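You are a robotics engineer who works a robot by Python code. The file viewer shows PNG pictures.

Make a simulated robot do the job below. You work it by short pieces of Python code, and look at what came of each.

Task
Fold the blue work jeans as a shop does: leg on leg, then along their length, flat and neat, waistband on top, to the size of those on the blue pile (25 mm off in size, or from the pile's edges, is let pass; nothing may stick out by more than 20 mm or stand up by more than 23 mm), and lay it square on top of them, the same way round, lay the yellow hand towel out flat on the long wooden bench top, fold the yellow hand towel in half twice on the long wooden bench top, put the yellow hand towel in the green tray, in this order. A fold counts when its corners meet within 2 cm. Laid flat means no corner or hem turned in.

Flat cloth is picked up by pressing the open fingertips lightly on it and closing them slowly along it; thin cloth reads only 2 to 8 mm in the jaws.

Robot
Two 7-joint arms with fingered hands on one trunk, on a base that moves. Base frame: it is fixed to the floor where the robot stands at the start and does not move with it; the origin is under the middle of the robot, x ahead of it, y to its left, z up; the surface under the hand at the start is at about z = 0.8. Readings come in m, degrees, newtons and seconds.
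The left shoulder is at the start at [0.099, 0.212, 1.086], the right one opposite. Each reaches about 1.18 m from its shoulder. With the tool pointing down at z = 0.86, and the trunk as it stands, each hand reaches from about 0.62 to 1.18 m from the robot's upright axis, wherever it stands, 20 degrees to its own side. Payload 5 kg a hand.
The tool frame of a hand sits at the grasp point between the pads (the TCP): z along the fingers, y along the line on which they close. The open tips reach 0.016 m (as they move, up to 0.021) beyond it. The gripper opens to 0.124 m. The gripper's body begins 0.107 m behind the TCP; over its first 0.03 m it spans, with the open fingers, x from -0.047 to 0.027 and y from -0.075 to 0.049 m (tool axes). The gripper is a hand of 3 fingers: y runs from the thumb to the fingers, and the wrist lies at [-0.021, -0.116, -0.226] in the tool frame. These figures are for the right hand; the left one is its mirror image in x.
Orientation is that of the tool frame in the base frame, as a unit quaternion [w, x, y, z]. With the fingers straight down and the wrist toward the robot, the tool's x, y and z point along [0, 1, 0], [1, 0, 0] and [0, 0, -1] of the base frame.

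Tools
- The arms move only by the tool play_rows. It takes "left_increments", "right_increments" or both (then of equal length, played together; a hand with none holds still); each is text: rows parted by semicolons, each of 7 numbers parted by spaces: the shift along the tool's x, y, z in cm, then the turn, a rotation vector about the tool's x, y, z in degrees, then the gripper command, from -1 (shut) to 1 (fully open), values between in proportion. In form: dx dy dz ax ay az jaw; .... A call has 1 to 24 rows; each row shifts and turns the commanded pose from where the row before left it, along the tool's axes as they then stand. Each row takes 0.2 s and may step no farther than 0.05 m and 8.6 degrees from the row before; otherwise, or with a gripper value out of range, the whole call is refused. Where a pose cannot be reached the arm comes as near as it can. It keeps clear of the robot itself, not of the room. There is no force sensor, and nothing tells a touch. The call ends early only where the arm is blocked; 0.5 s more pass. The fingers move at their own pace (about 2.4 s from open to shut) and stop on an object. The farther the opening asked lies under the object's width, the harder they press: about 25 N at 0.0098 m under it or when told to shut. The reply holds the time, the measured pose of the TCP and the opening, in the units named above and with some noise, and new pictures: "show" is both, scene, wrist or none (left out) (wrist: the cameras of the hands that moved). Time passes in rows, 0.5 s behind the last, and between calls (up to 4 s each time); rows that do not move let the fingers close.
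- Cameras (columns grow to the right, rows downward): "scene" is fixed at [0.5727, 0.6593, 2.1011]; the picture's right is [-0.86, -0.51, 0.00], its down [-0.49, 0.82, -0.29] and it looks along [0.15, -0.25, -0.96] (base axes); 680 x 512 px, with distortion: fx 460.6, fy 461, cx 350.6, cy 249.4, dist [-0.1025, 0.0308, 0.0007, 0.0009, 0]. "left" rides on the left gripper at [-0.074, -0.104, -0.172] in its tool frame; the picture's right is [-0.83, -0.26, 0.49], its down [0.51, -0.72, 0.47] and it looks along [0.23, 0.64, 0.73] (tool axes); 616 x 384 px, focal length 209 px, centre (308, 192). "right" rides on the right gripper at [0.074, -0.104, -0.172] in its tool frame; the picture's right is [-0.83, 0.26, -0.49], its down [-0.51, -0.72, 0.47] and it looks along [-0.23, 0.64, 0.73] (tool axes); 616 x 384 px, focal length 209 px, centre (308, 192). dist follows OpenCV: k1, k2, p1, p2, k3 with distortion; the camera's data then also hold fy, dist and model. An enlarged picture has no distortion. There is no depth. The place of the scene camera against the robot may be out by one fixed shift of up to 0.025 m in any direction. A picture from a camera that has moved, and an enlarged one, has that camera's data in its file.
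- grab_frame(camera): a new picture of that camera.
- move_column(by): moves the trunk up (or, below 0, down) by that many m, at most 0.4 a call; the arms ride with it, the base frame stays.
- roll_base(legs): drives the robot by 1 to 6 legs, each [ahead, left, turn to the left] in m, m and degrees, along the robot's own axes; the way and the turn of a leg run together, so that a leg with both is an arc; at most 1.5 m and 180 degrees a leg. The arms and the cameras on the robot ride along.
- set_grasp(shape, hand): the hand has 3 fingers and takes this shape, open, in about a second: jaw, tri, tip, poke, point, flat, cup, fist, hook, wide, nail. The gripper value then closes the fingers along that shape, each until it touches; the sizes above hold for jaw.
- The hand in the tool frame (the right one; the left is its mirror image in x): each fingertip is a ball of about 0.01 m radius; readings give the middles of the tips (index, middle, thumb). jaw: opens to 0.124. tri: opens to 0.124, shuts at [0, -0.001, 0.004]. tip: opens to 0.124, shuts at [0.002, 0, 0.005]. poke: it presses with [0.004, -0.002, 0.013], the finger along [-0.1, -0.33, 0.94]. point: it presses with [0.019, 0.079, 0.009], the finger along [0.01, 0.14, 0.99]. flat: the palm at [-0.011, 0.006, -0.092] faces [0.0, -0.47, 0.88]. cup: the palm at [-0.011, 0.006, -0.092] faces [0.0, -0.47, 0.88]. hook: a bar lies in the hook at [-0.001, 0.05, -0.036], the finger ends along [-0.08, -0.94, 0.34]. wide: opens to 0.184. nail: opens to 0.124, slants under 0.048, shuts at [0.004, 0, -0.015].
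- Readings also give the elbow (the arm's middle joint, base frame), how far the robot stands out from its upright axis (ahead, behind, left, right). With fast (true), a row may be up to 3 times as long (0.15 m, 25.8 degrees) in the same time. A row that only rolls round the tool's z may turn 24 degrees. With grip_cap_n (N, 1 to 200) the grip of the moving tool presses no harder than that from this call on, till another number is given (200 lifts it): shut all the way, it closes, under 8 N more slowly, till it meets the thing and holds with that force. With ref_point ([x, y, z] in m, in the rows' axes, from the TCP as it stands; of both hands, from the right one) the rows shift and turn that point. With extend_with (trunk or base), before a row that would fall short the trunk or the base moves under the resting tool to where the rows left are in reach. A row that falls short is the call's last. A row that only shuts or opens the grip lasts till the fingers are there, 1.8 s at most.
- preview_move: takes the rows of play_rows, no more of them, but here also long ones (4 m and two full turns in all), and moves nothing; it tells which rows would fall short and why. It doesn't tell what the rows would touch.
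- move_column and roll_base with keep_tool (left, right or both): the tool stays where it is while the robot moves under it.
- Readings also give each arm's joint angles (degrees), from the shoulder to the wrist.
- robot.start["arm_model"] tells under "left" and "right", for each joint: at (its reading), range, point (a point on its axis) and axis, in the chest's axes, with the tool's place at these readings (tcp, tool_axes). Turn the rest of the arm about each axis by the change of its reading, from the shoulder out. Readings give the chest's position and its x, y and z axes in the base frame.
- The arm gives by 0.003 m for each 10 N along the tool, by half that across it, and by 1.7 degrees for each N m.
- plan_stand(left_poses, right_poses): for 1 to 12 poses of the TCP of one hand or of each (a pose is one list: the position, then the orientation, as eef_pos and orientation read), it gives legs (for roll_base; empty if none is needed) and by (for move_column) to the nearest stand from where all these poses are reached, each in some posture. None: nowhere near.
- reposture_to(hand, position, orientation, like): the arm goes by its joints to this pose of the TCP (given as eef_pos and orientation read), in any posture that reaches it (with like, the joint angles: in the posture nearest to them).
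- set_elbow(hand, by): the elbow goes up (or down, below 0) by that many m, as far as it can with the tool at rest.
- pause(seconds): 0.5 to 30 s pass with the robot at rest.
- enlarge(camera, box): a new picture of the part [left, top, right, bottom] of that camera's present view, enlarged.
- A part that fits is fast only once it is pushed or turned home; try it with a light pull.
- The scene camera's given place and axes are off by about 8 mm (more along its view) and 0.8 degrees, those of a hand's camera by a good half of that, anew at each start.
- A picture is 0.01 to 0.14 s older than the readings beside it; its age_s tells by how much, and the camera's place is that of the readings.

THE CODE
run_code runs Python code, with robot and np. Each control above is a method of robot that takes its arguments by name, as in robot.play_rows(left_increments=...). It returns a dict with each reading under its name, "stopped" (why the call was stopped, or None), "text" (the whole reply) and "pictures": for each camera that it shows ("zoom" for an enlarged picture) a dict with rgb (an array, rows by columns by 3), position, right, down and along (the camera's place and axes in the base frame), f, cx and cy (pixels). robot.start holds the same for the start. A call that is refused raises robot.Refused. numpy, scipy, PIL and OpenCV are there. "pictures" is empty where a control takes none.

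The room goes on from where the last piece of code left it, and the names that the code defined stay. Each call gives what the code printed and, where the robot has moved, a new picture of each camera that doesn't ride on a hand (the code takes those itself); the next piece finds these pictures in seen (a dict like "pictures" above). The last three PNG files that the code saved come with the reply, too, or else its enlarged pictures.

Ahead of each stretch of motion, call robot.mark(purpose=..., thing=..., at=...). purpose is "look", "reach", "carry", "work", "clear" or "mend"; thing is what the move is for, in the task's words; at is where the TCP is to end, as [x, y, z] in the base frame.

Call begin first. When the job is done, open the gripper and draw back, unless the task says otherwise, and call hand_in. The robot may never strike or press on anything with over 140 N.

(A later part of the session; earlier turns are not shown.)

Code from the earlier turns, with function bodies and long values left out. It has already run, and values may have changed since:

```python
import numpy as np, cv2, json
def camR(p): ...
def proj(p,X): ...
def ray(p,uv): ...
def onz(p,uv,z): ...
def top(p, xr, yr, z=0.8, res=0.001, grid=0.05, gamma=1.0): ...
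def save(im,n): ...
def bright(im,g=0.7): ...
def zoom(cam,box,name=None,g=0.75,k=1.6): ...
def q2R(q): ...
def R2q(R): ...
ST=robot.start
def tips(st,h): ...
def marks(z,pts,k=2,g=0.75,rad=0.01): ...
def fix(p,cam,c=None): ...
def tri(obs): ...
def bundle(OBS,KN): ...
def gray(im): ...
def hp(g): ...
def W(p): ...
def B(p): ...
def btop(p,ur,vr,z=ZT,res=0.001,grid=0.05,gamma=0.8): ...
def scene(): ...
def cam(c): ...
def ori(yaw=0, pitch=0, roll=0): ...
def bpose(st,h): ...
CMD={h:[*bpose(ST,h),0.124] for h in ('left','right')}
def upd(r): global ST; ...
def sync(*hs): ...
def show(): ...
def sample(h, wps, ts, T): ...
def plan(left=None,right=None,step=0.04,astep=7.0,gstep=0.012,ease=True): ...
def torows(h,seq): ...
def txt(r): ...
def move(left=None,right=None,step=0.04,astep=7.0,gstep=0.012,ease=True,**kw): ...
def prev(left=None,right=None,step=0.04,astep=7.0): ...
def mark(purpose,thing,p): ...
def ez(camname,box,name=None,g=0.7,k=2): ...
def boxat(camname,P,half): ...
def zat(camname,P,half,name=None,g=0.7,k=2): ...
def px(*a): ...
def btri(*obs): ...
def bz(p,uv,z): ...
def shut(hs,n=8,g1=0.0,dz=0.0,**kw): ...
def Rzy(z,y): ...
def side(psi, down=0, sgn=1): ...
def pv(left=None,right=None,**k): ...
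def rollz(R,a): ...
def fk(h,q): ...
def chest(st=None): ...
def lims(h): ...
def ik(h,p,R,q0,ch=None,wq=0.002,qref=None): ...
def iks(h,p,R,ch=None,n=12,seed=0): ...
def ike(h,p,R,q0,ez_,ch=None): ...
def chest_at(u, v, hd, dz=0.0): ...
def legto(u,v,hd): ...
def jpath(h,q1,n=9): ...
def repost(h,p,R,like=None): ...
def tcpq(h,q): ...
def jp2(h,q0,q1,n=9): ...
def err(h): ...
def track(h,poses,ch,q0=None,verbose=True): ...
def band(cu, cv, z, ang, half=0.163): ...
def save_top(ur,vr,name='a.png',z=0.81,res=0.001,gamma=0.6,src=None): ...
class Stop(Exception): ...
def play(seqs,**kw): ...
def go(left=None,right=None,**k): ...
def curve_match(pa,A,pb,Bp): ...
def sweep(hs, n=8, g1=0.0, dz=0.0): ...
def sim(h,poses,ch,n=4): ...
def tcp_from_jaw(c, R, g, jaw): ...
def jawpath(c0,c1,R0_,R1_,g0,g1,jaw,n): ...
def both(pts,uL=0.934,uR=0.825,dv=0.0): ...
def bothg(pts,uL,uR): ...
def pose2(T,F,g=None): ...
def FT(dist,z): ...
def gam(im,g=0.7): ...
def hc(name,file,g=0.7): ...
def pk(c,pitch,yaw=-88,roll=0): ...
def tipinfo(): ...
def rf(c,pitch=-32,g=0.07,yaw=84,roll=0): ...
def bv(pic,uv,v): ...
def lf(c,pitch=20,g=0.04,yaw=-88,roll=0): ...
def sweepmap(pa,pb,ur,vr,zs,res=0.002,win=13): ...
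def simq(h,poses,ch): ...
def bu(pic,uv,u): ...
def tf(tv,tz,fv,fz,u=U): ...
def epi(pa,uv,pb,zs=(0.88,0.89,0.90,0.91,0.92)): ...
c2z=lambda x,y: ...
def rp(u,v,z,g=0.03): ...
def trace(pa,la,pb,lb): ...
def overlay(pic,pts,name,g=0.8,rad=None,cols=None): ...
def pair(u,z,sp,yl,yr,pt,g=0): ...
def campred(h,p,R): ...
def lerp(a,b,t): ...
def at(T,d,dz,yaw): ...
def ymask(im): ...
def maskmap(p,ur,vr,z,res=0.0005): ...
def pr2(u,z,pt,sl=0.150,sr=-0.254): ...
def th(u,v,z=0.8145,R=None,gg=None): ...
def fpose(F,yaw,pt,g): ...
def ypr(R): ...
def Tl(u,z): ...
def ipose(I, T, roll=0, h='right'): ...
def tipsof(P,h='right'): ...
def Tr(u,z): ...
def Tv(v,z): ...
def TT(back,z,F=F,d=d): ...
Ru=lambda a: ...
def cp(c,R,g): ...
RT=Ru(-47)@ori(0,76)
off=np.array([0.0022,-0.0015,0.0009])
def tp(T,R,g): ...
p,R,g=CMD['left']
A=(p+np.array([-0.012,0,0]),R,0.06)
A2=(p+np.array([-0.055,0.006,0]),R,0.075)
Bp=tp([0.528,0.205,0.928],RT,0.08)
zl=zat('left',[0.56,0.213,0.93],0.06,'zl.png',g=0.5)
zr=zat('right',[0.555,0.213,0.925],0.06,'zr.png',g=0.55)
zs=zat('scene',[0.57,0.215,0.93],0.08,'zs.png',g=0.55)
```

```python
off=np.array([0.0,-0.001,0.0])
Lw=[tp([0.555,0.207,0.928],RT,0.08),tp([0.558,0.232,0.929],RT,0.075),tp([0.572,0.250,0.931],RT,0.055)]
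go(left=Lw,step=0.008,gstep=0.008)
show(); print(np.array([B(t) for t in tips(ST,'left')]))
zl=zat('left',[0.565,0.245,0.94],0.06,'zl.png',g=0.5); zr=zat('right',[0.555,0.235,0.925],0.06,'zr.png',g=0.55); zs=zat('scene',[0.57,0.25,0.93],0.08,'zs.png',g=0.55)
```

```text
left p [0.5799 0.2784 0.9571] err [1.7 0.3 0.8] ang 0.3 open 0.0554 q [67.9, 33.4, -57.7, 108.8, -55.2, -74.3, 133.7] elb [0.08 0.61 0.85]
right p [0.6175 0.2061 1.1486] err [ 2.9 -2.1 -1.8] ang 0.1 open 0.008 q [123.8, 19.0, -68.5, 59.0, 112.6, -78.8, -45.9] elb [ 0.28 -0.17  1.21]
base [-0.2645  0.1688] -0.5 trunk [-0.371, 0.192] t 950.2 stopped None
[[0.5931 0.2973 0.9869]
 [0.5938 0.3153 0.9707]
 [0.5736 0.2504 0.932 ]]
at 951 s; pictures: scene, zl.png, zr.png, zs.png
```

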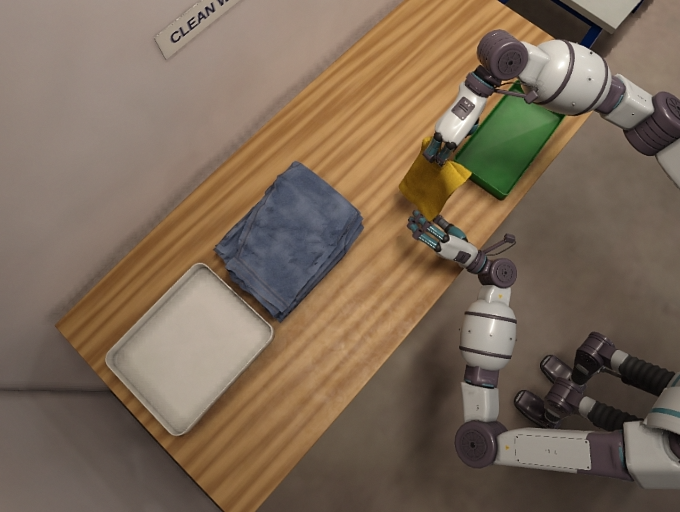

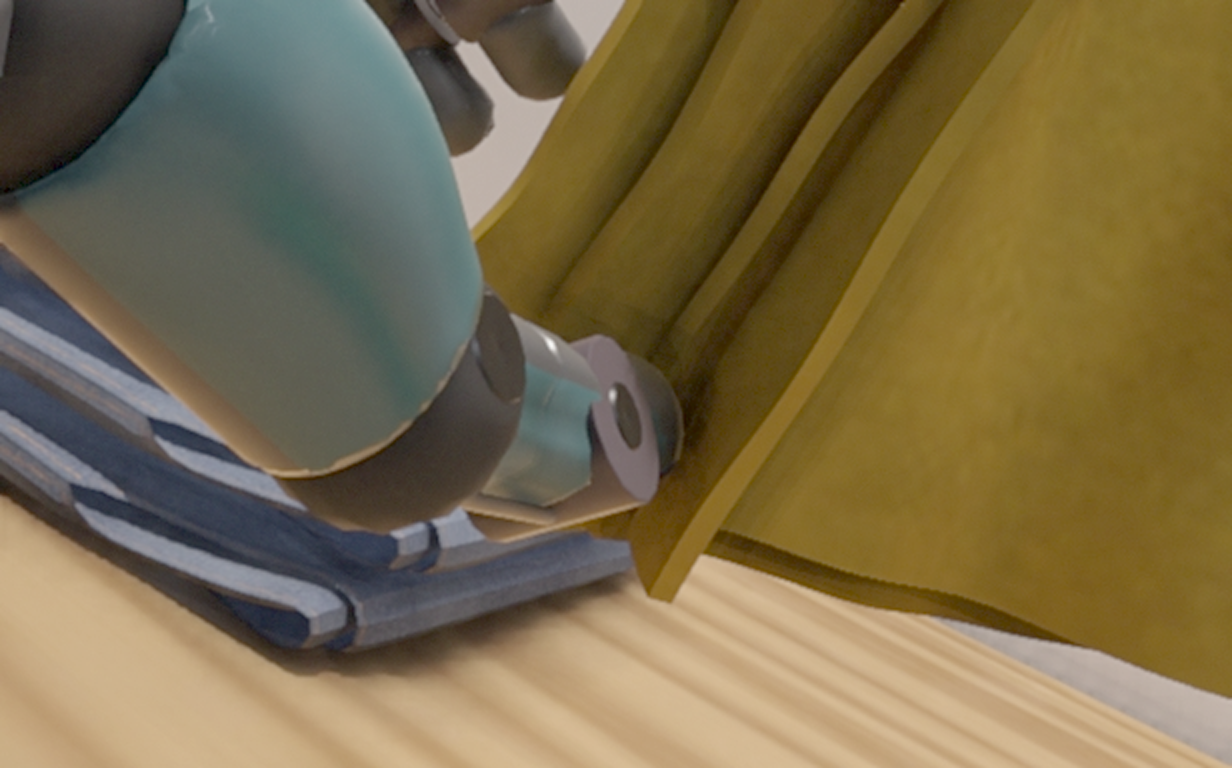

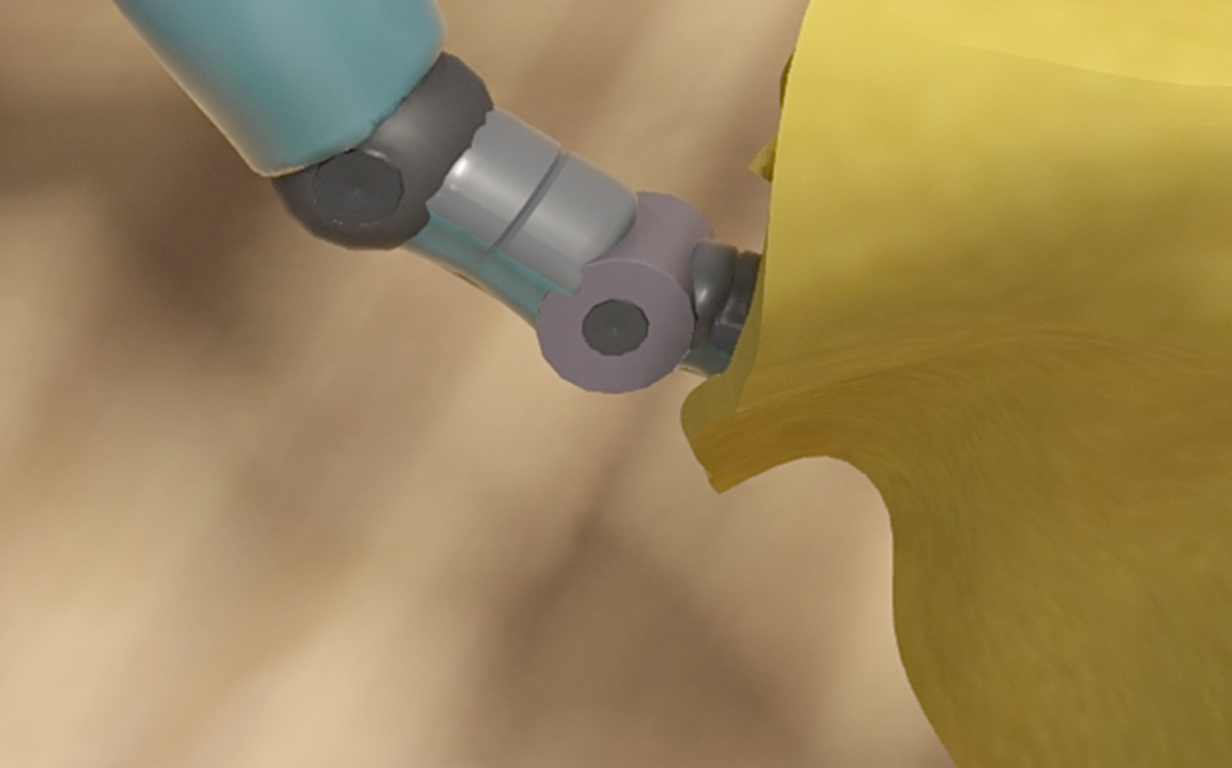

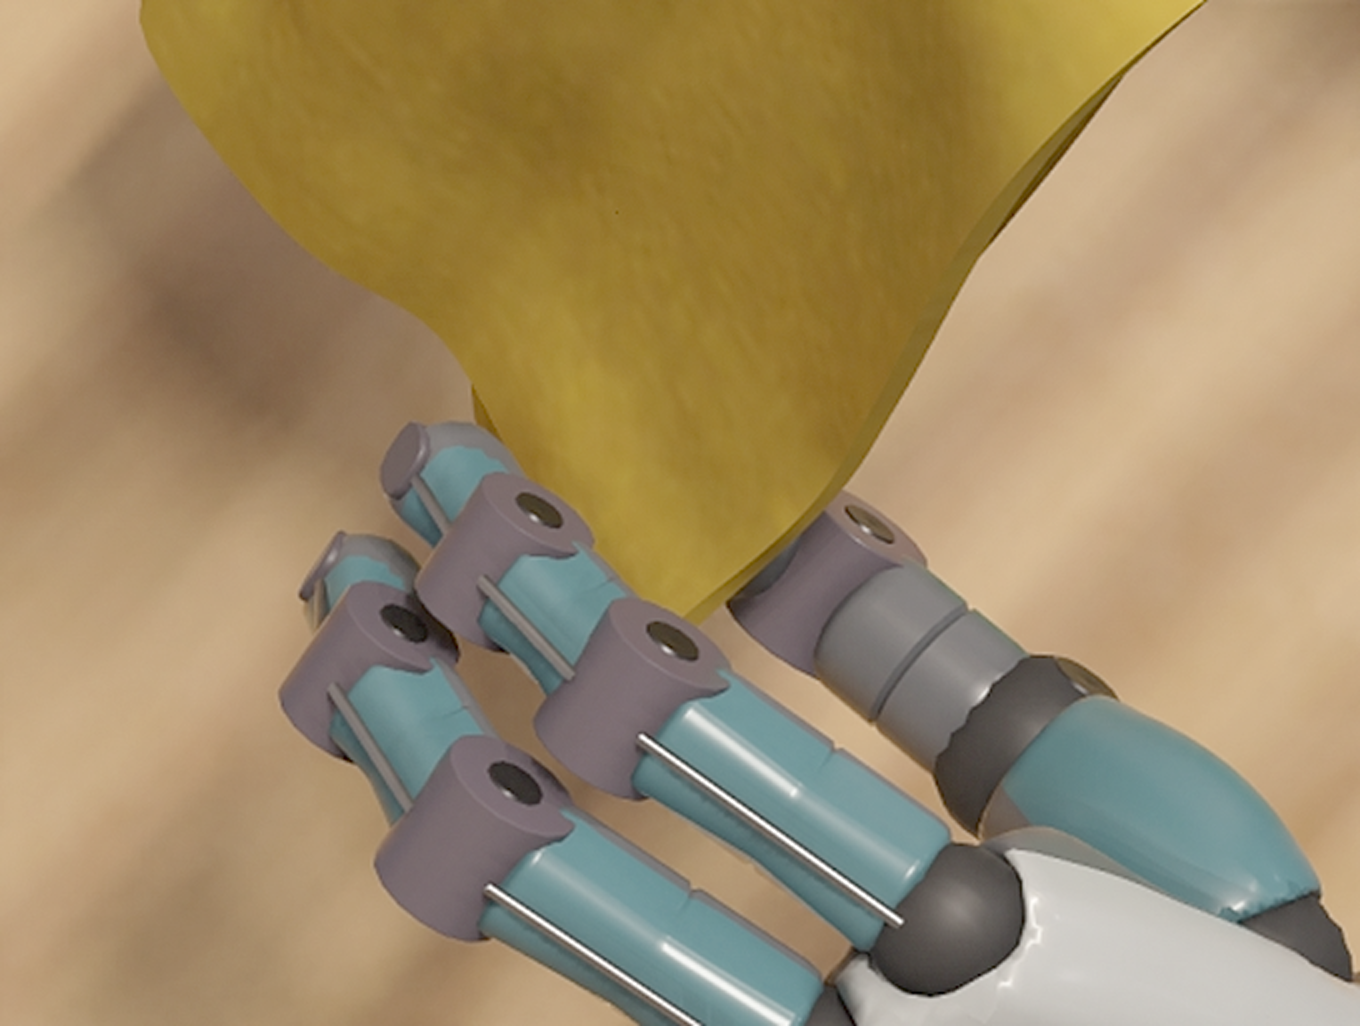

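```python
zl2=zat('left',[0.575,0.25,0.935],0.03,'zl2.png',g=0.4); pl=hc('left','l.png',g=0.5)
print('L4',bz(zr,(752,167),0.93),'L1',btri((zr,(690,410)),(zl,(660,595))),btri((zr,(715,485)),(zl,(660,595))))
```

```text
L4 [0.5572 0.2738 0.93  ] L1 (array([0.5671, 0.2341, 0.9162]), [array([-12.,  33.]), array([-25., -26.])]) (array([0.5755, 0.2316, 0.9122]), [array([-0.,  1.]), array([-1., -1.])])
at 951 s; pictures: zl2.png, l.png
```

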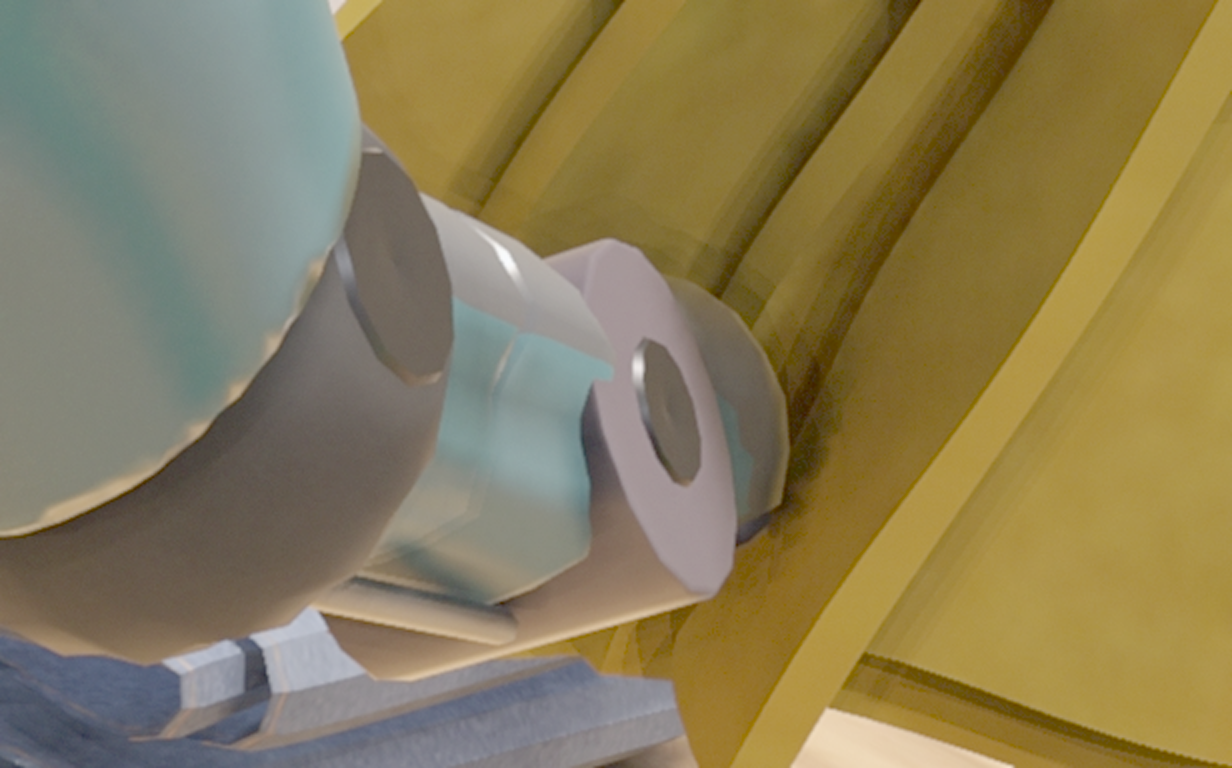

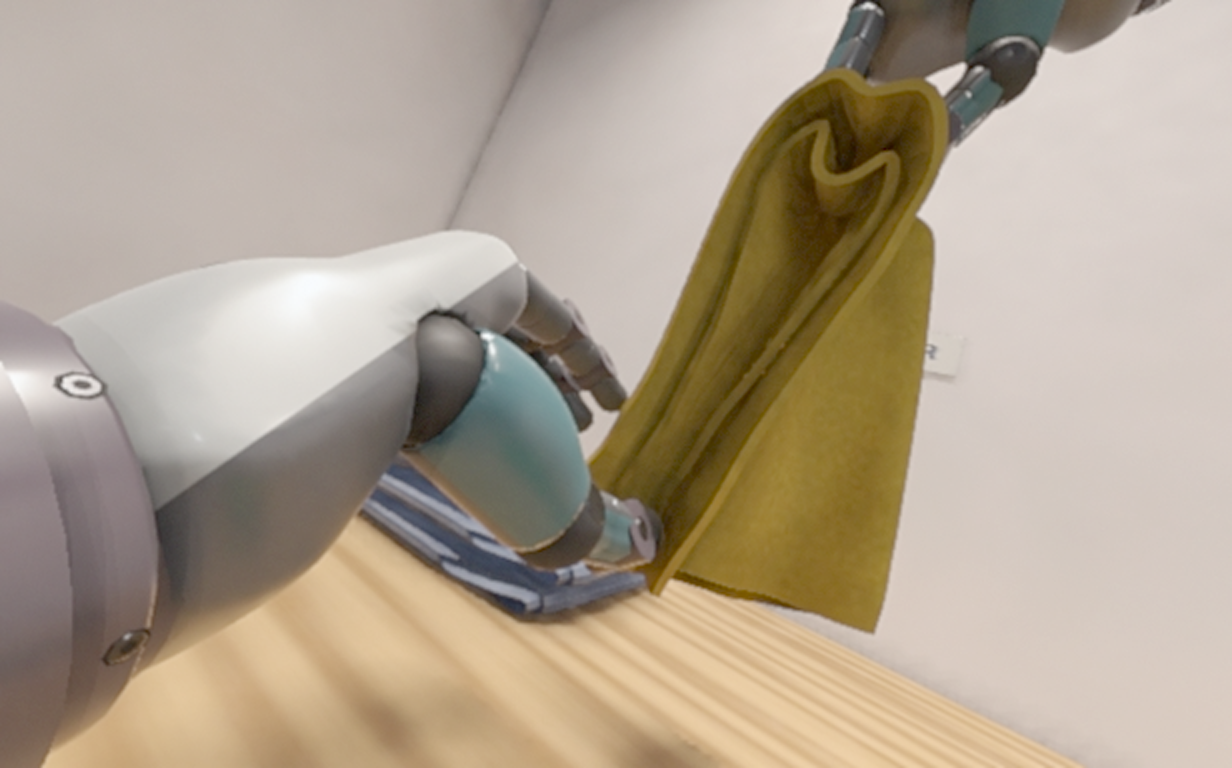

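```python
Lw=[tp([0.560,0.262,0.934],RT,0.052),tp([0.553,0.280,0.940],RT,0.048)]
go(left=Lw,step=0.008,gstep=0.008)
show(); print(np.array([B(t) for t in tips(ST,'left')]))
zl=zat('left',[0.56,0.27,0.95],0.06,'zl.png',g=0.5); zr=zat('right',[0.555,0.25,0.925],0.07,'zr.png',g=0.55); zs=zat('scene',[0.56,0.27,0.94],0.08,'zs.png',g=0.55)
```

```text
left p [0.5589 0.3035 0.9644] err [ 0.6 -2.1  1.4] ang 0.4 open 0.049 q [66.1, 37.4, -56.7, 113.0, -54.2, -74.5, 133.7] elb [0.06 0.64 0.86]
right p [0.6175 0.2062 1.1484] err [ 2.9 -2.  -2. ] ang 0.1 open 0.008 q [123.7, 19.0, -68.5, 59.1, 112.5, -78.7, -45.9] elb [ 0.29 -0.17  1.21]
base [-0.2645  0.1688] -0.5 trunk [-0.371, 0.192] t 952.3 stopped None
[[0.5729 0.3211 0.9923]
 [0.5724 0.3388 0.9746]
 [0.5529 0.2782 0.9395]]
at 954 s; pictures: scene, zl.png, zr.png, zs.png
```

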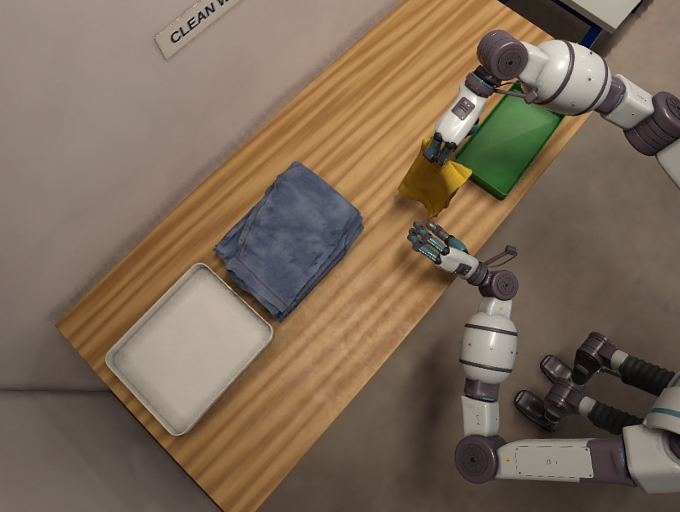

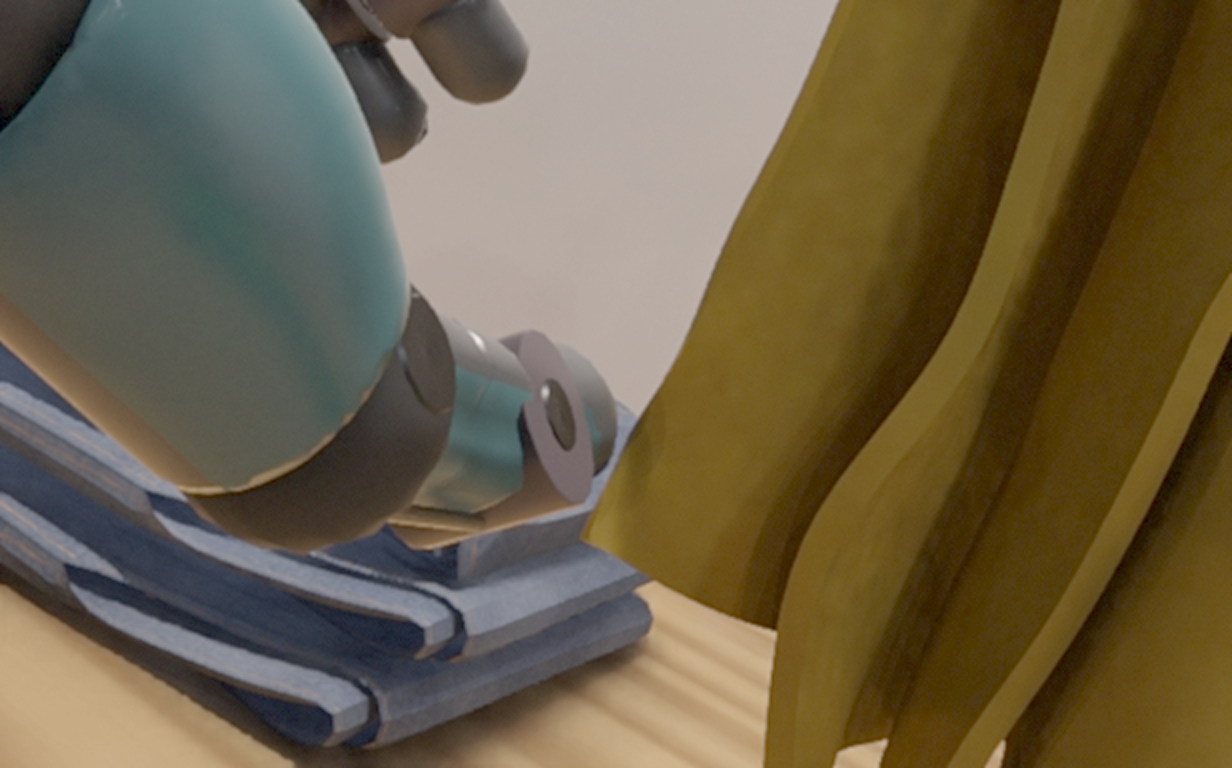

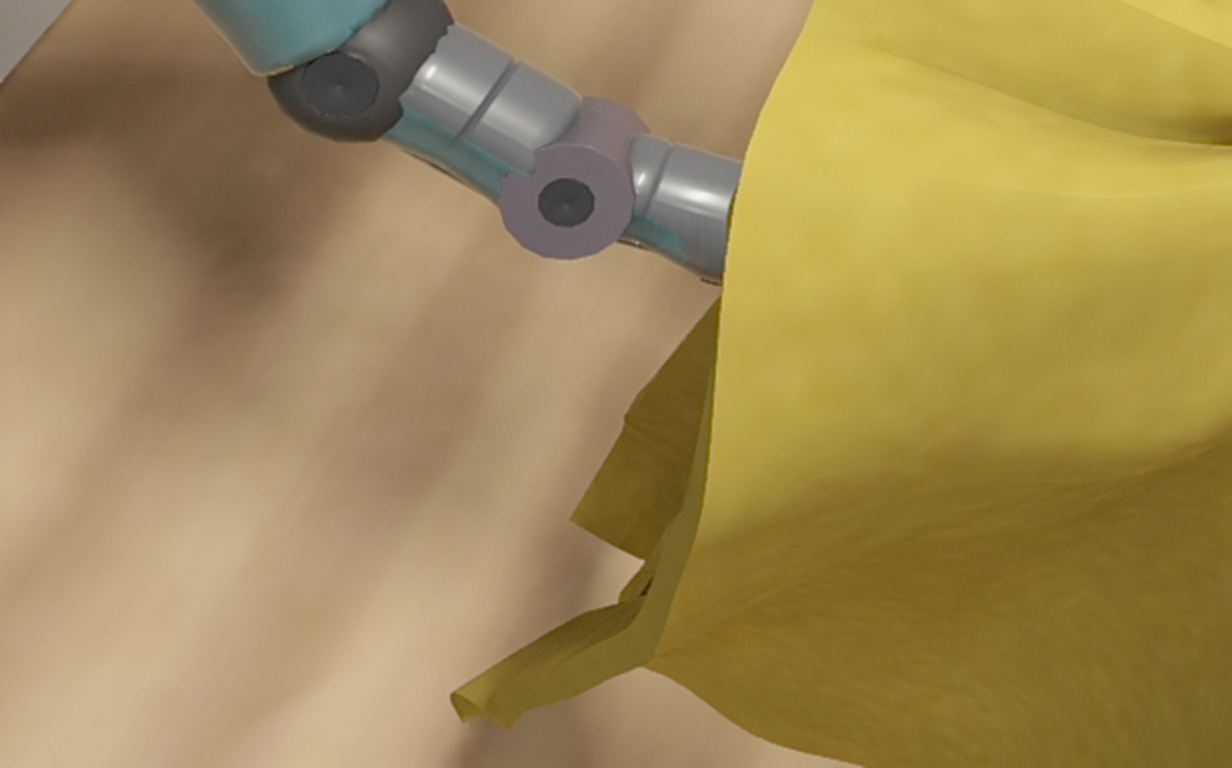

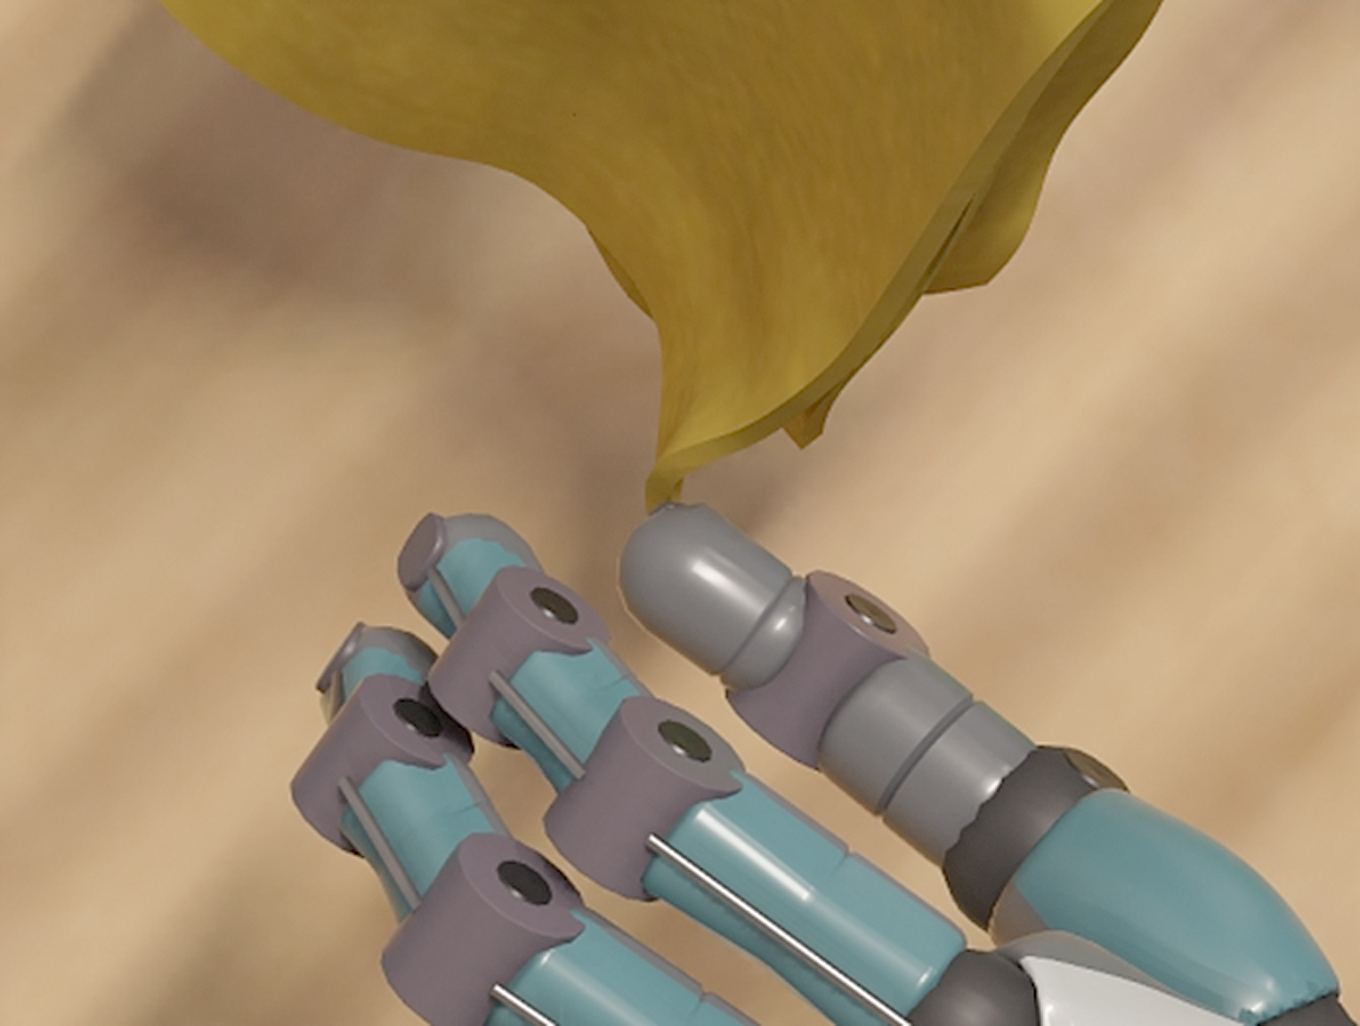

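```python
RT2=Ru(-65)@ori(0,80)
zl_prev=cam('left')
Lw=[tp([0.525,0.265,0.965],RT,0.055),tp([0.522,0.21,1.04],RT2,0.07)]
print(pv(left=Lw))
go(left=Lw,step=0.02,gstep=0.008)
upd(robot.pause(seconds=0.6))
show(); print(np.array([B(t) for t in tips(ST,'left')]))
pl=hc('left','l.png',g=0.5); zl=zat('left',[0.56,0.21,1.04],0.08,'zl.png',g=0.5); zr=zat('right',[0.555,0.21,1.0],0.06,'zr.png',g=0.55)
```

```text
5 rows: every row is in reach
left p [0.5301 0.2522 1.0601] err [3.3 0.6 1.2] ang 0.2 open 0.0684 q [68.6, 26.0, -52.0, 119.2, -50.7, -87.3, 131.6] elb [0.11 0.56 0.84]
right p [0.6175 0.2062 1.1484] err [ 2.9 -2.  -2. ] ang 0.1 open 0.008 q [123.7, 19.0, -68.5, 59.0, 112.5, -78.7, -45.9] elb [ 0.29 -0.17  1.21]
base [-0.2645  0.1688] -0.5 trunk [-0.371, 0.192] t 956.9 stopped None
[[0.5426 0.2877 1.0855]
 [0.5425 0.2962 1.0647]
 [0.5254 0.2111 1.0411]]
at 957 s; pictures: scene, l.png, zl.png, zr.png
```

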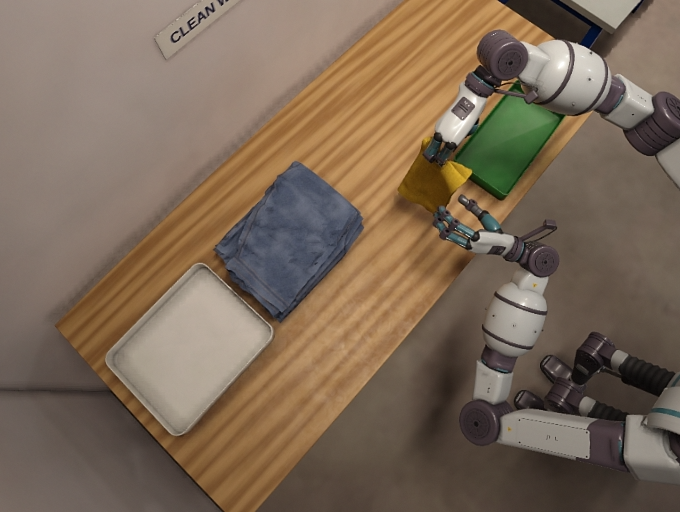

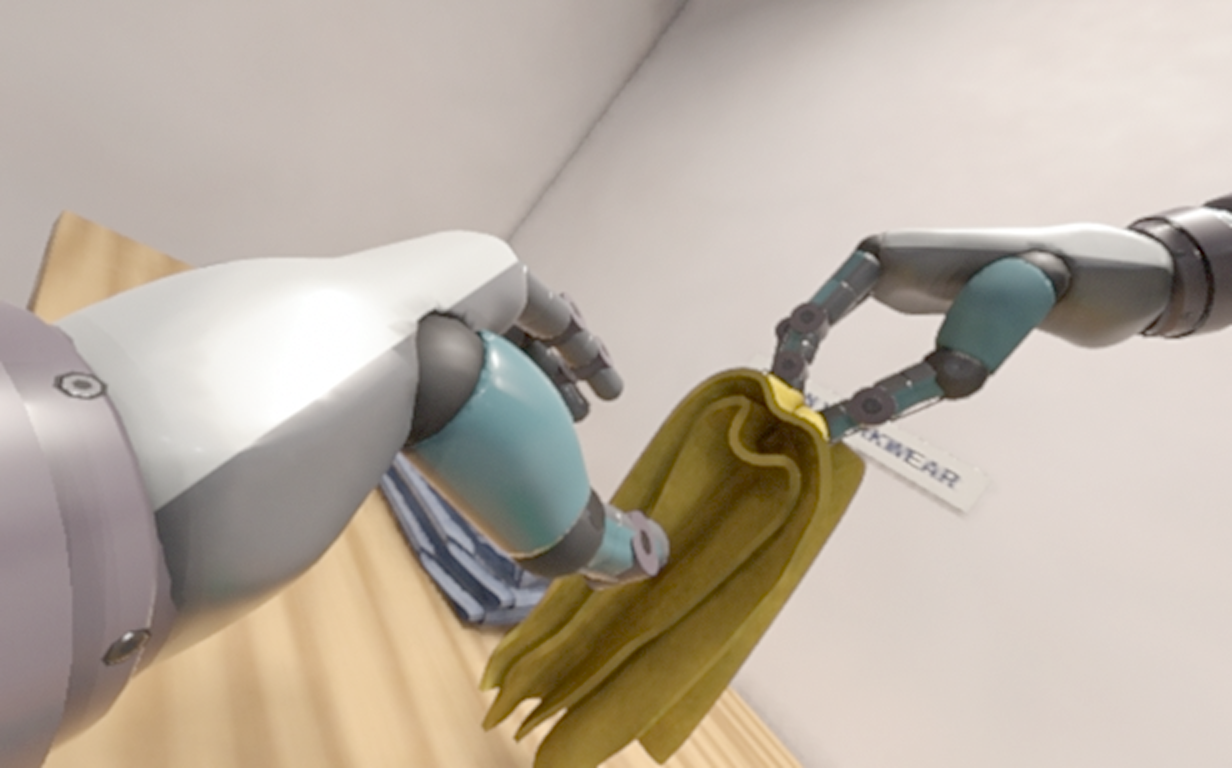

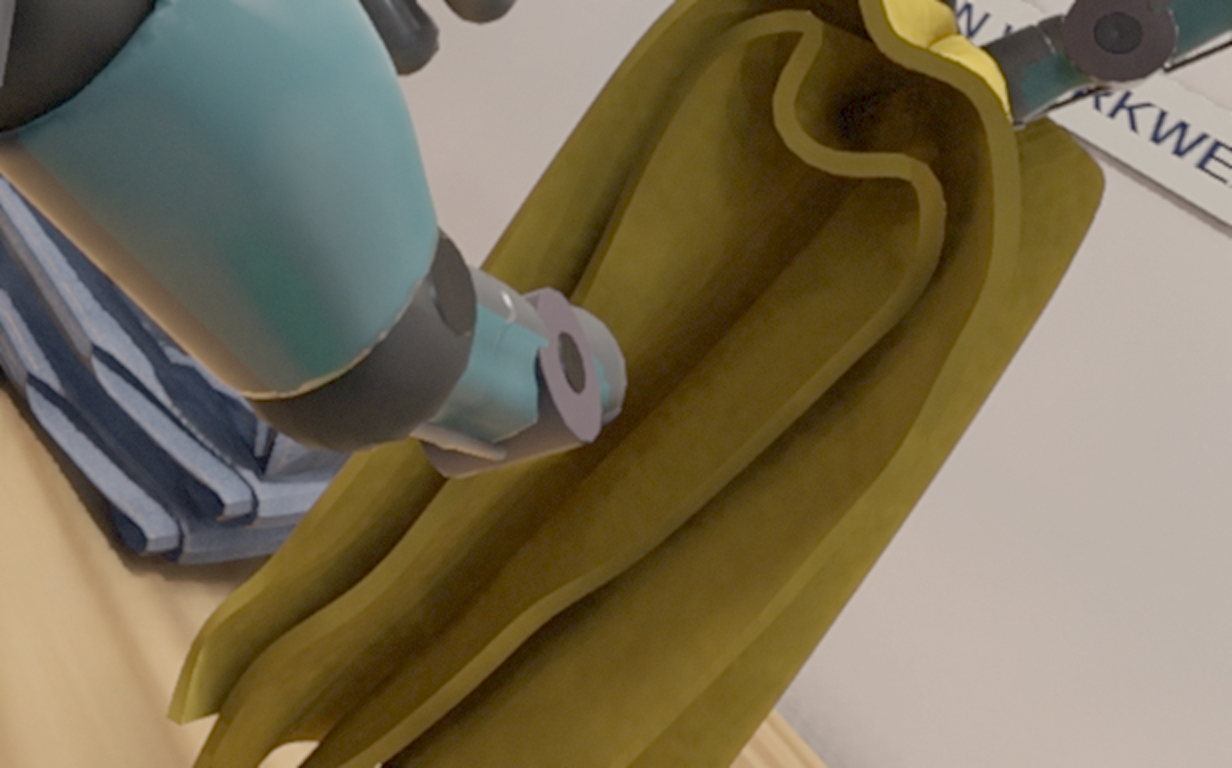

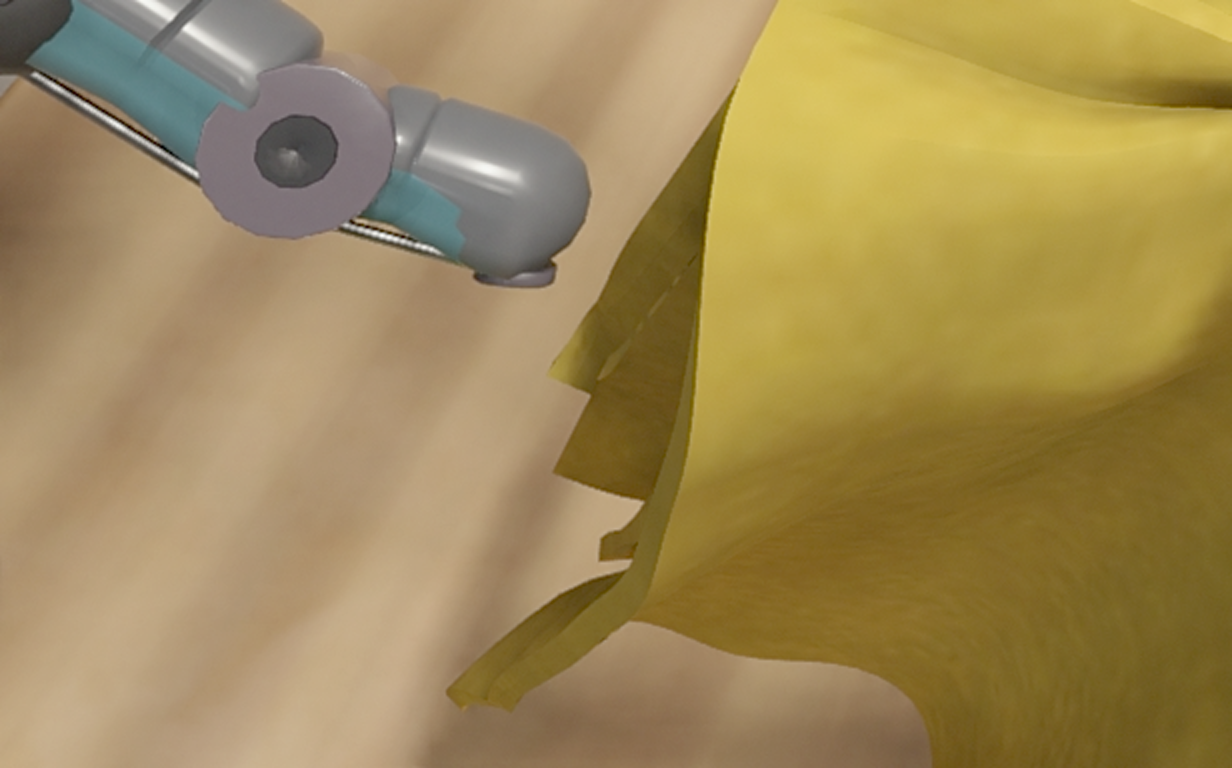

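```python
def bu(p,uv,u):
    a=bz(p,uv,0.5); o=B(p['position']); d=a-o; return o+d*(u-o[0])/d[0]
print('L3',[bu(zl,q,0.557).round(3) for q in [(660,120),(585,290),(420,535),(330,610),(260,670)]])
print('L2',[bu(zl,q,0.567).round(3) for q in [(900,300),(760,440),(620,565),(500,650),(380,755)]])
print('L4',[bu(zl,q,0.552).round(3) for q in [(620,70),(500,250),(350,460),(230,600)]])
print('tips',btri((zr,(557,470)),(pl,(486,727))),btri((zr,(600,548)),(pl,(517,740))),btri((zr,(565,382)),(pl,(484,688))))
```

```text
L3 [array([0.557, 0.237, 1.09 ]), array([0.557, 0.227, 1.051]), array([0.557, 0.224, 0.988]), array([0.557, 0.23 , 0.961]), array([0.557, 0.235, 0.94 ])]
L2 [array([0.567, 0.178, 1.09 ]), array([0.567, 0.183, 1.051]), array([0.567, 0.19 , 1.012]), array([0.567, 0.199, 0.981]), array([0.567, 0.206, 0.946])]
L4 [array([0.552, 0.249, 1.093]), array([0.552, 0.246, 1.045]), array([0.552, 0.245, 0.988]), array([0.552, 0.248, 0.946])]
tips (array([0.5579, 0.2291, 0.9074]), [array([ 1., -3.]), array([0., 1.])]) (array([0.5717, 0.2171, 0.9084]), [array([-2.,  3.]), array([-0., -1.])]) (array([0.5506, 0.2396, 0.923 ]), [array([ 2., -6.]), array([1., 2.])])
at 957 s; pictures: none, as the robot has not moved
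```

```python
off=np.array([0.002,-0.0005,0.001])
Lw=[tp([0.548,0.206,1.048],RT2,0.07),tp([0.580,0.208,1.04],RT2,0.07),tp([0.581,0.220,0.985],Ru(-55)@ori(0,78),0.062),tp([0.580,0.240,0.934],RT,0.05)]
print(pv(left=Lw))
go(left=Lw,step=0.012,gstep=0.008)
show(); print(np.array([B(t) for t in tips(ST,'left')]))
zl=zat('left',[0.565,0.24,0.95],0.06,'zl.png',g=0.5); zr=zat('right',[0.555,0.235,0.925],0.06,'zr.png',g=0.55); zs=zat('scene',[0.57,0.25,0.94],0.08,'zs.png',g=0.55)
```

```text
6 rows: every row is in reach
left p [0.5856 0.2648 0.9576] err [ 2.  -1.1  0.9] ang 0.2 open 0.051 q [69.0, 32.1, -58.6, 107.7, -54.7, -75.1, 133.4] elb [0.1  0.6  0.85]
right p [0.6175 0.2062 1.1484] err [ 2.9 -2.  -2. ] ang 0.1 open 0.008 q [123.8, 19.0, -68.5, 59.0, 112.6, -78.8, -45.9] elb [ 0.29 -0.17  1.21]
base [-0.2645  0.1687] -0.5 trunk [-0.371, 0.192] t 960.5 stopped None
[[0.5993 0.2828 0.9867]
 [0.5988 0.299  0.9672]
 [0.5808 0.2381 0.9335]]
at 962 s; pictures: scene, zl.png, zr.png, zs.png
```

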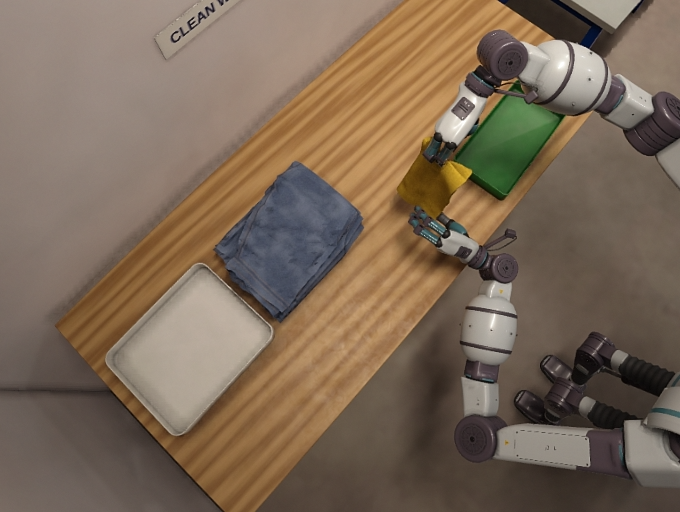

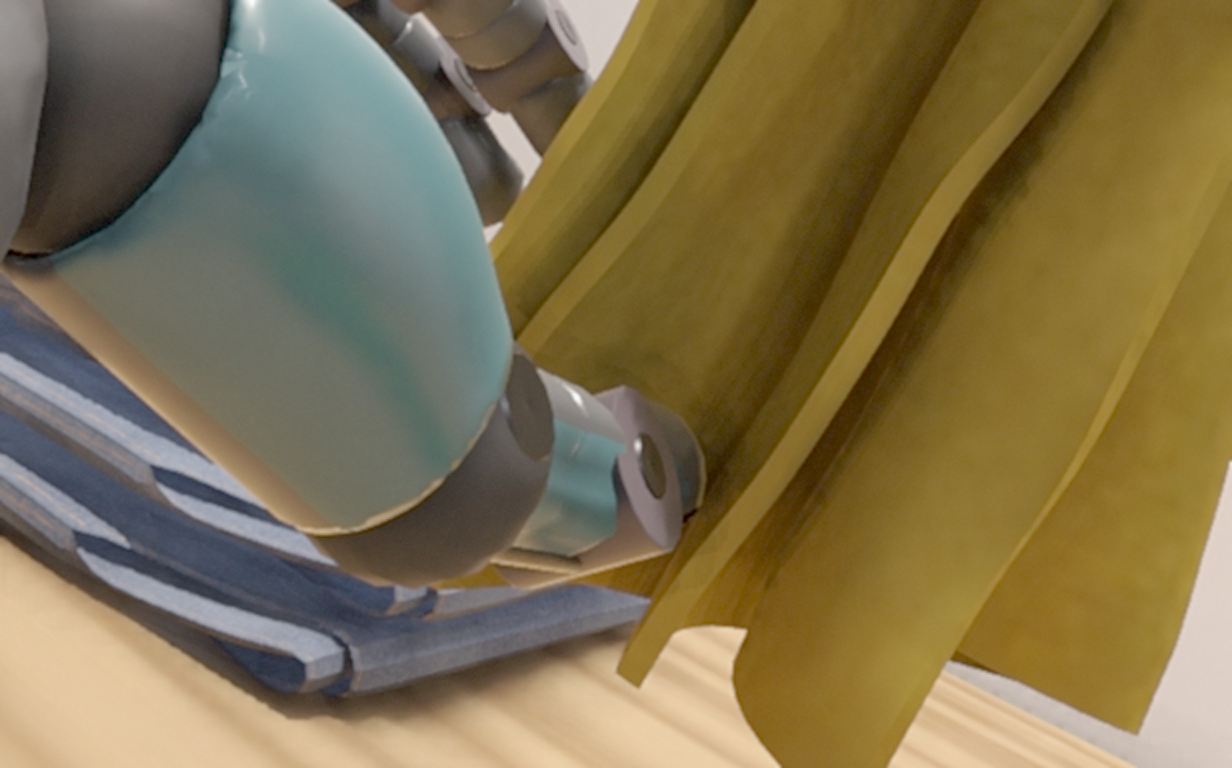

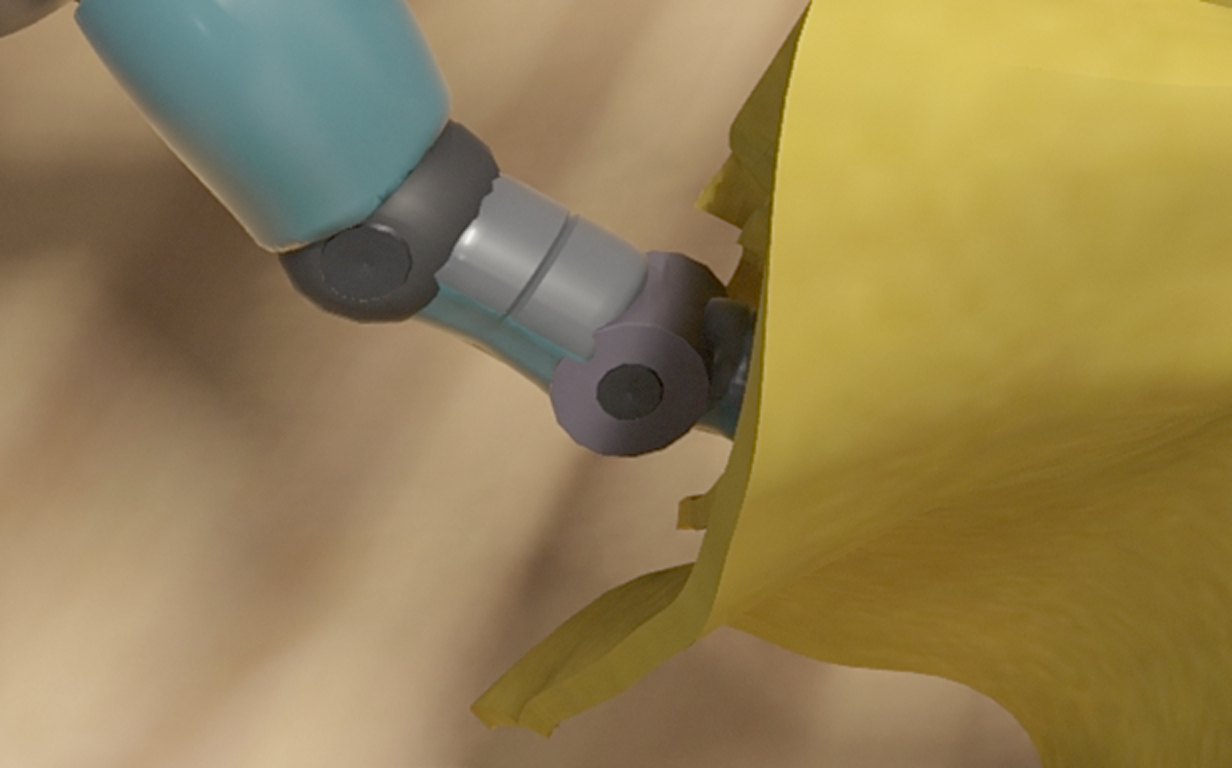

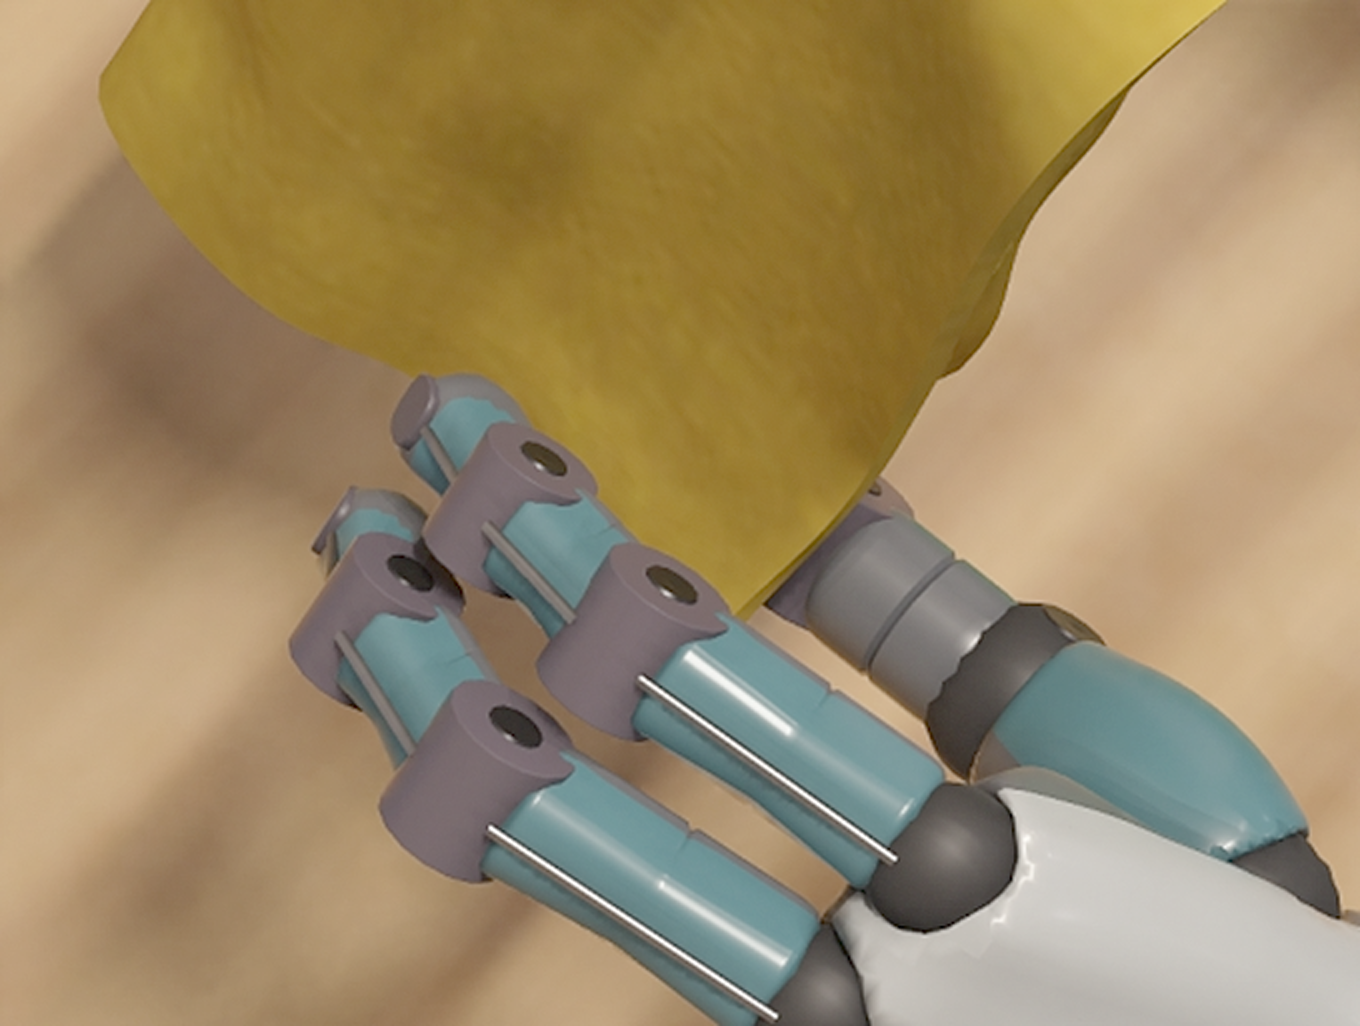

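```python
p,R,g=CMD['left']; y=R[:,1]
A=(p-y*(g-0.024)/2,R,0.024); Bp=(A[0]+y*0.012,R,0.0)
go(left=[A,Bp],step=0.006,gstep=0.006); play({'left':[Bp]*2})
show(); print(np.array([B(t) for t in tips(ST,'left')]))
zl=zat('left',[0.565,0.25,0.95],0.05,'zl.png',g=0.5); zr=zat('right',[0.555,0.245,0.935],0.05,'zr.png',g=0.55); zs=zat('scene',[0.57,0.26,0.94],0.06,'zs.png',g=0.55)
```

```text
left p [0.5831 0.2638 0.9566] err [-0.2 -1.3  0.6] ang 0.2 open 0.0099 q [69.0, 31.9, -59.0, 107.7, -54.9, -75.4, 133.5] elb [0.1  0.6  0.85]
right p [0.6175 0.2063 1.1484] err [ 2.9 -1.9 -2. ] ang 0.1 open 0.008 q [123.7, 19.0, -68.5, 59.0, 112.5, -78.7, -45.9] elb [ 0.28 -0.17  1.21]
base [-0.2645  0.1688] -0.5 trunk [-0.371, 0.192] t 966.3 stopped None
[[0.5898 0.2661 0.9705]
 [0.5893 0.2824 0.9523]
 [0.5822 0.2563 0.9516]]
at 967 s; pictures: scene, zl.png, zr.png, zs.png
```

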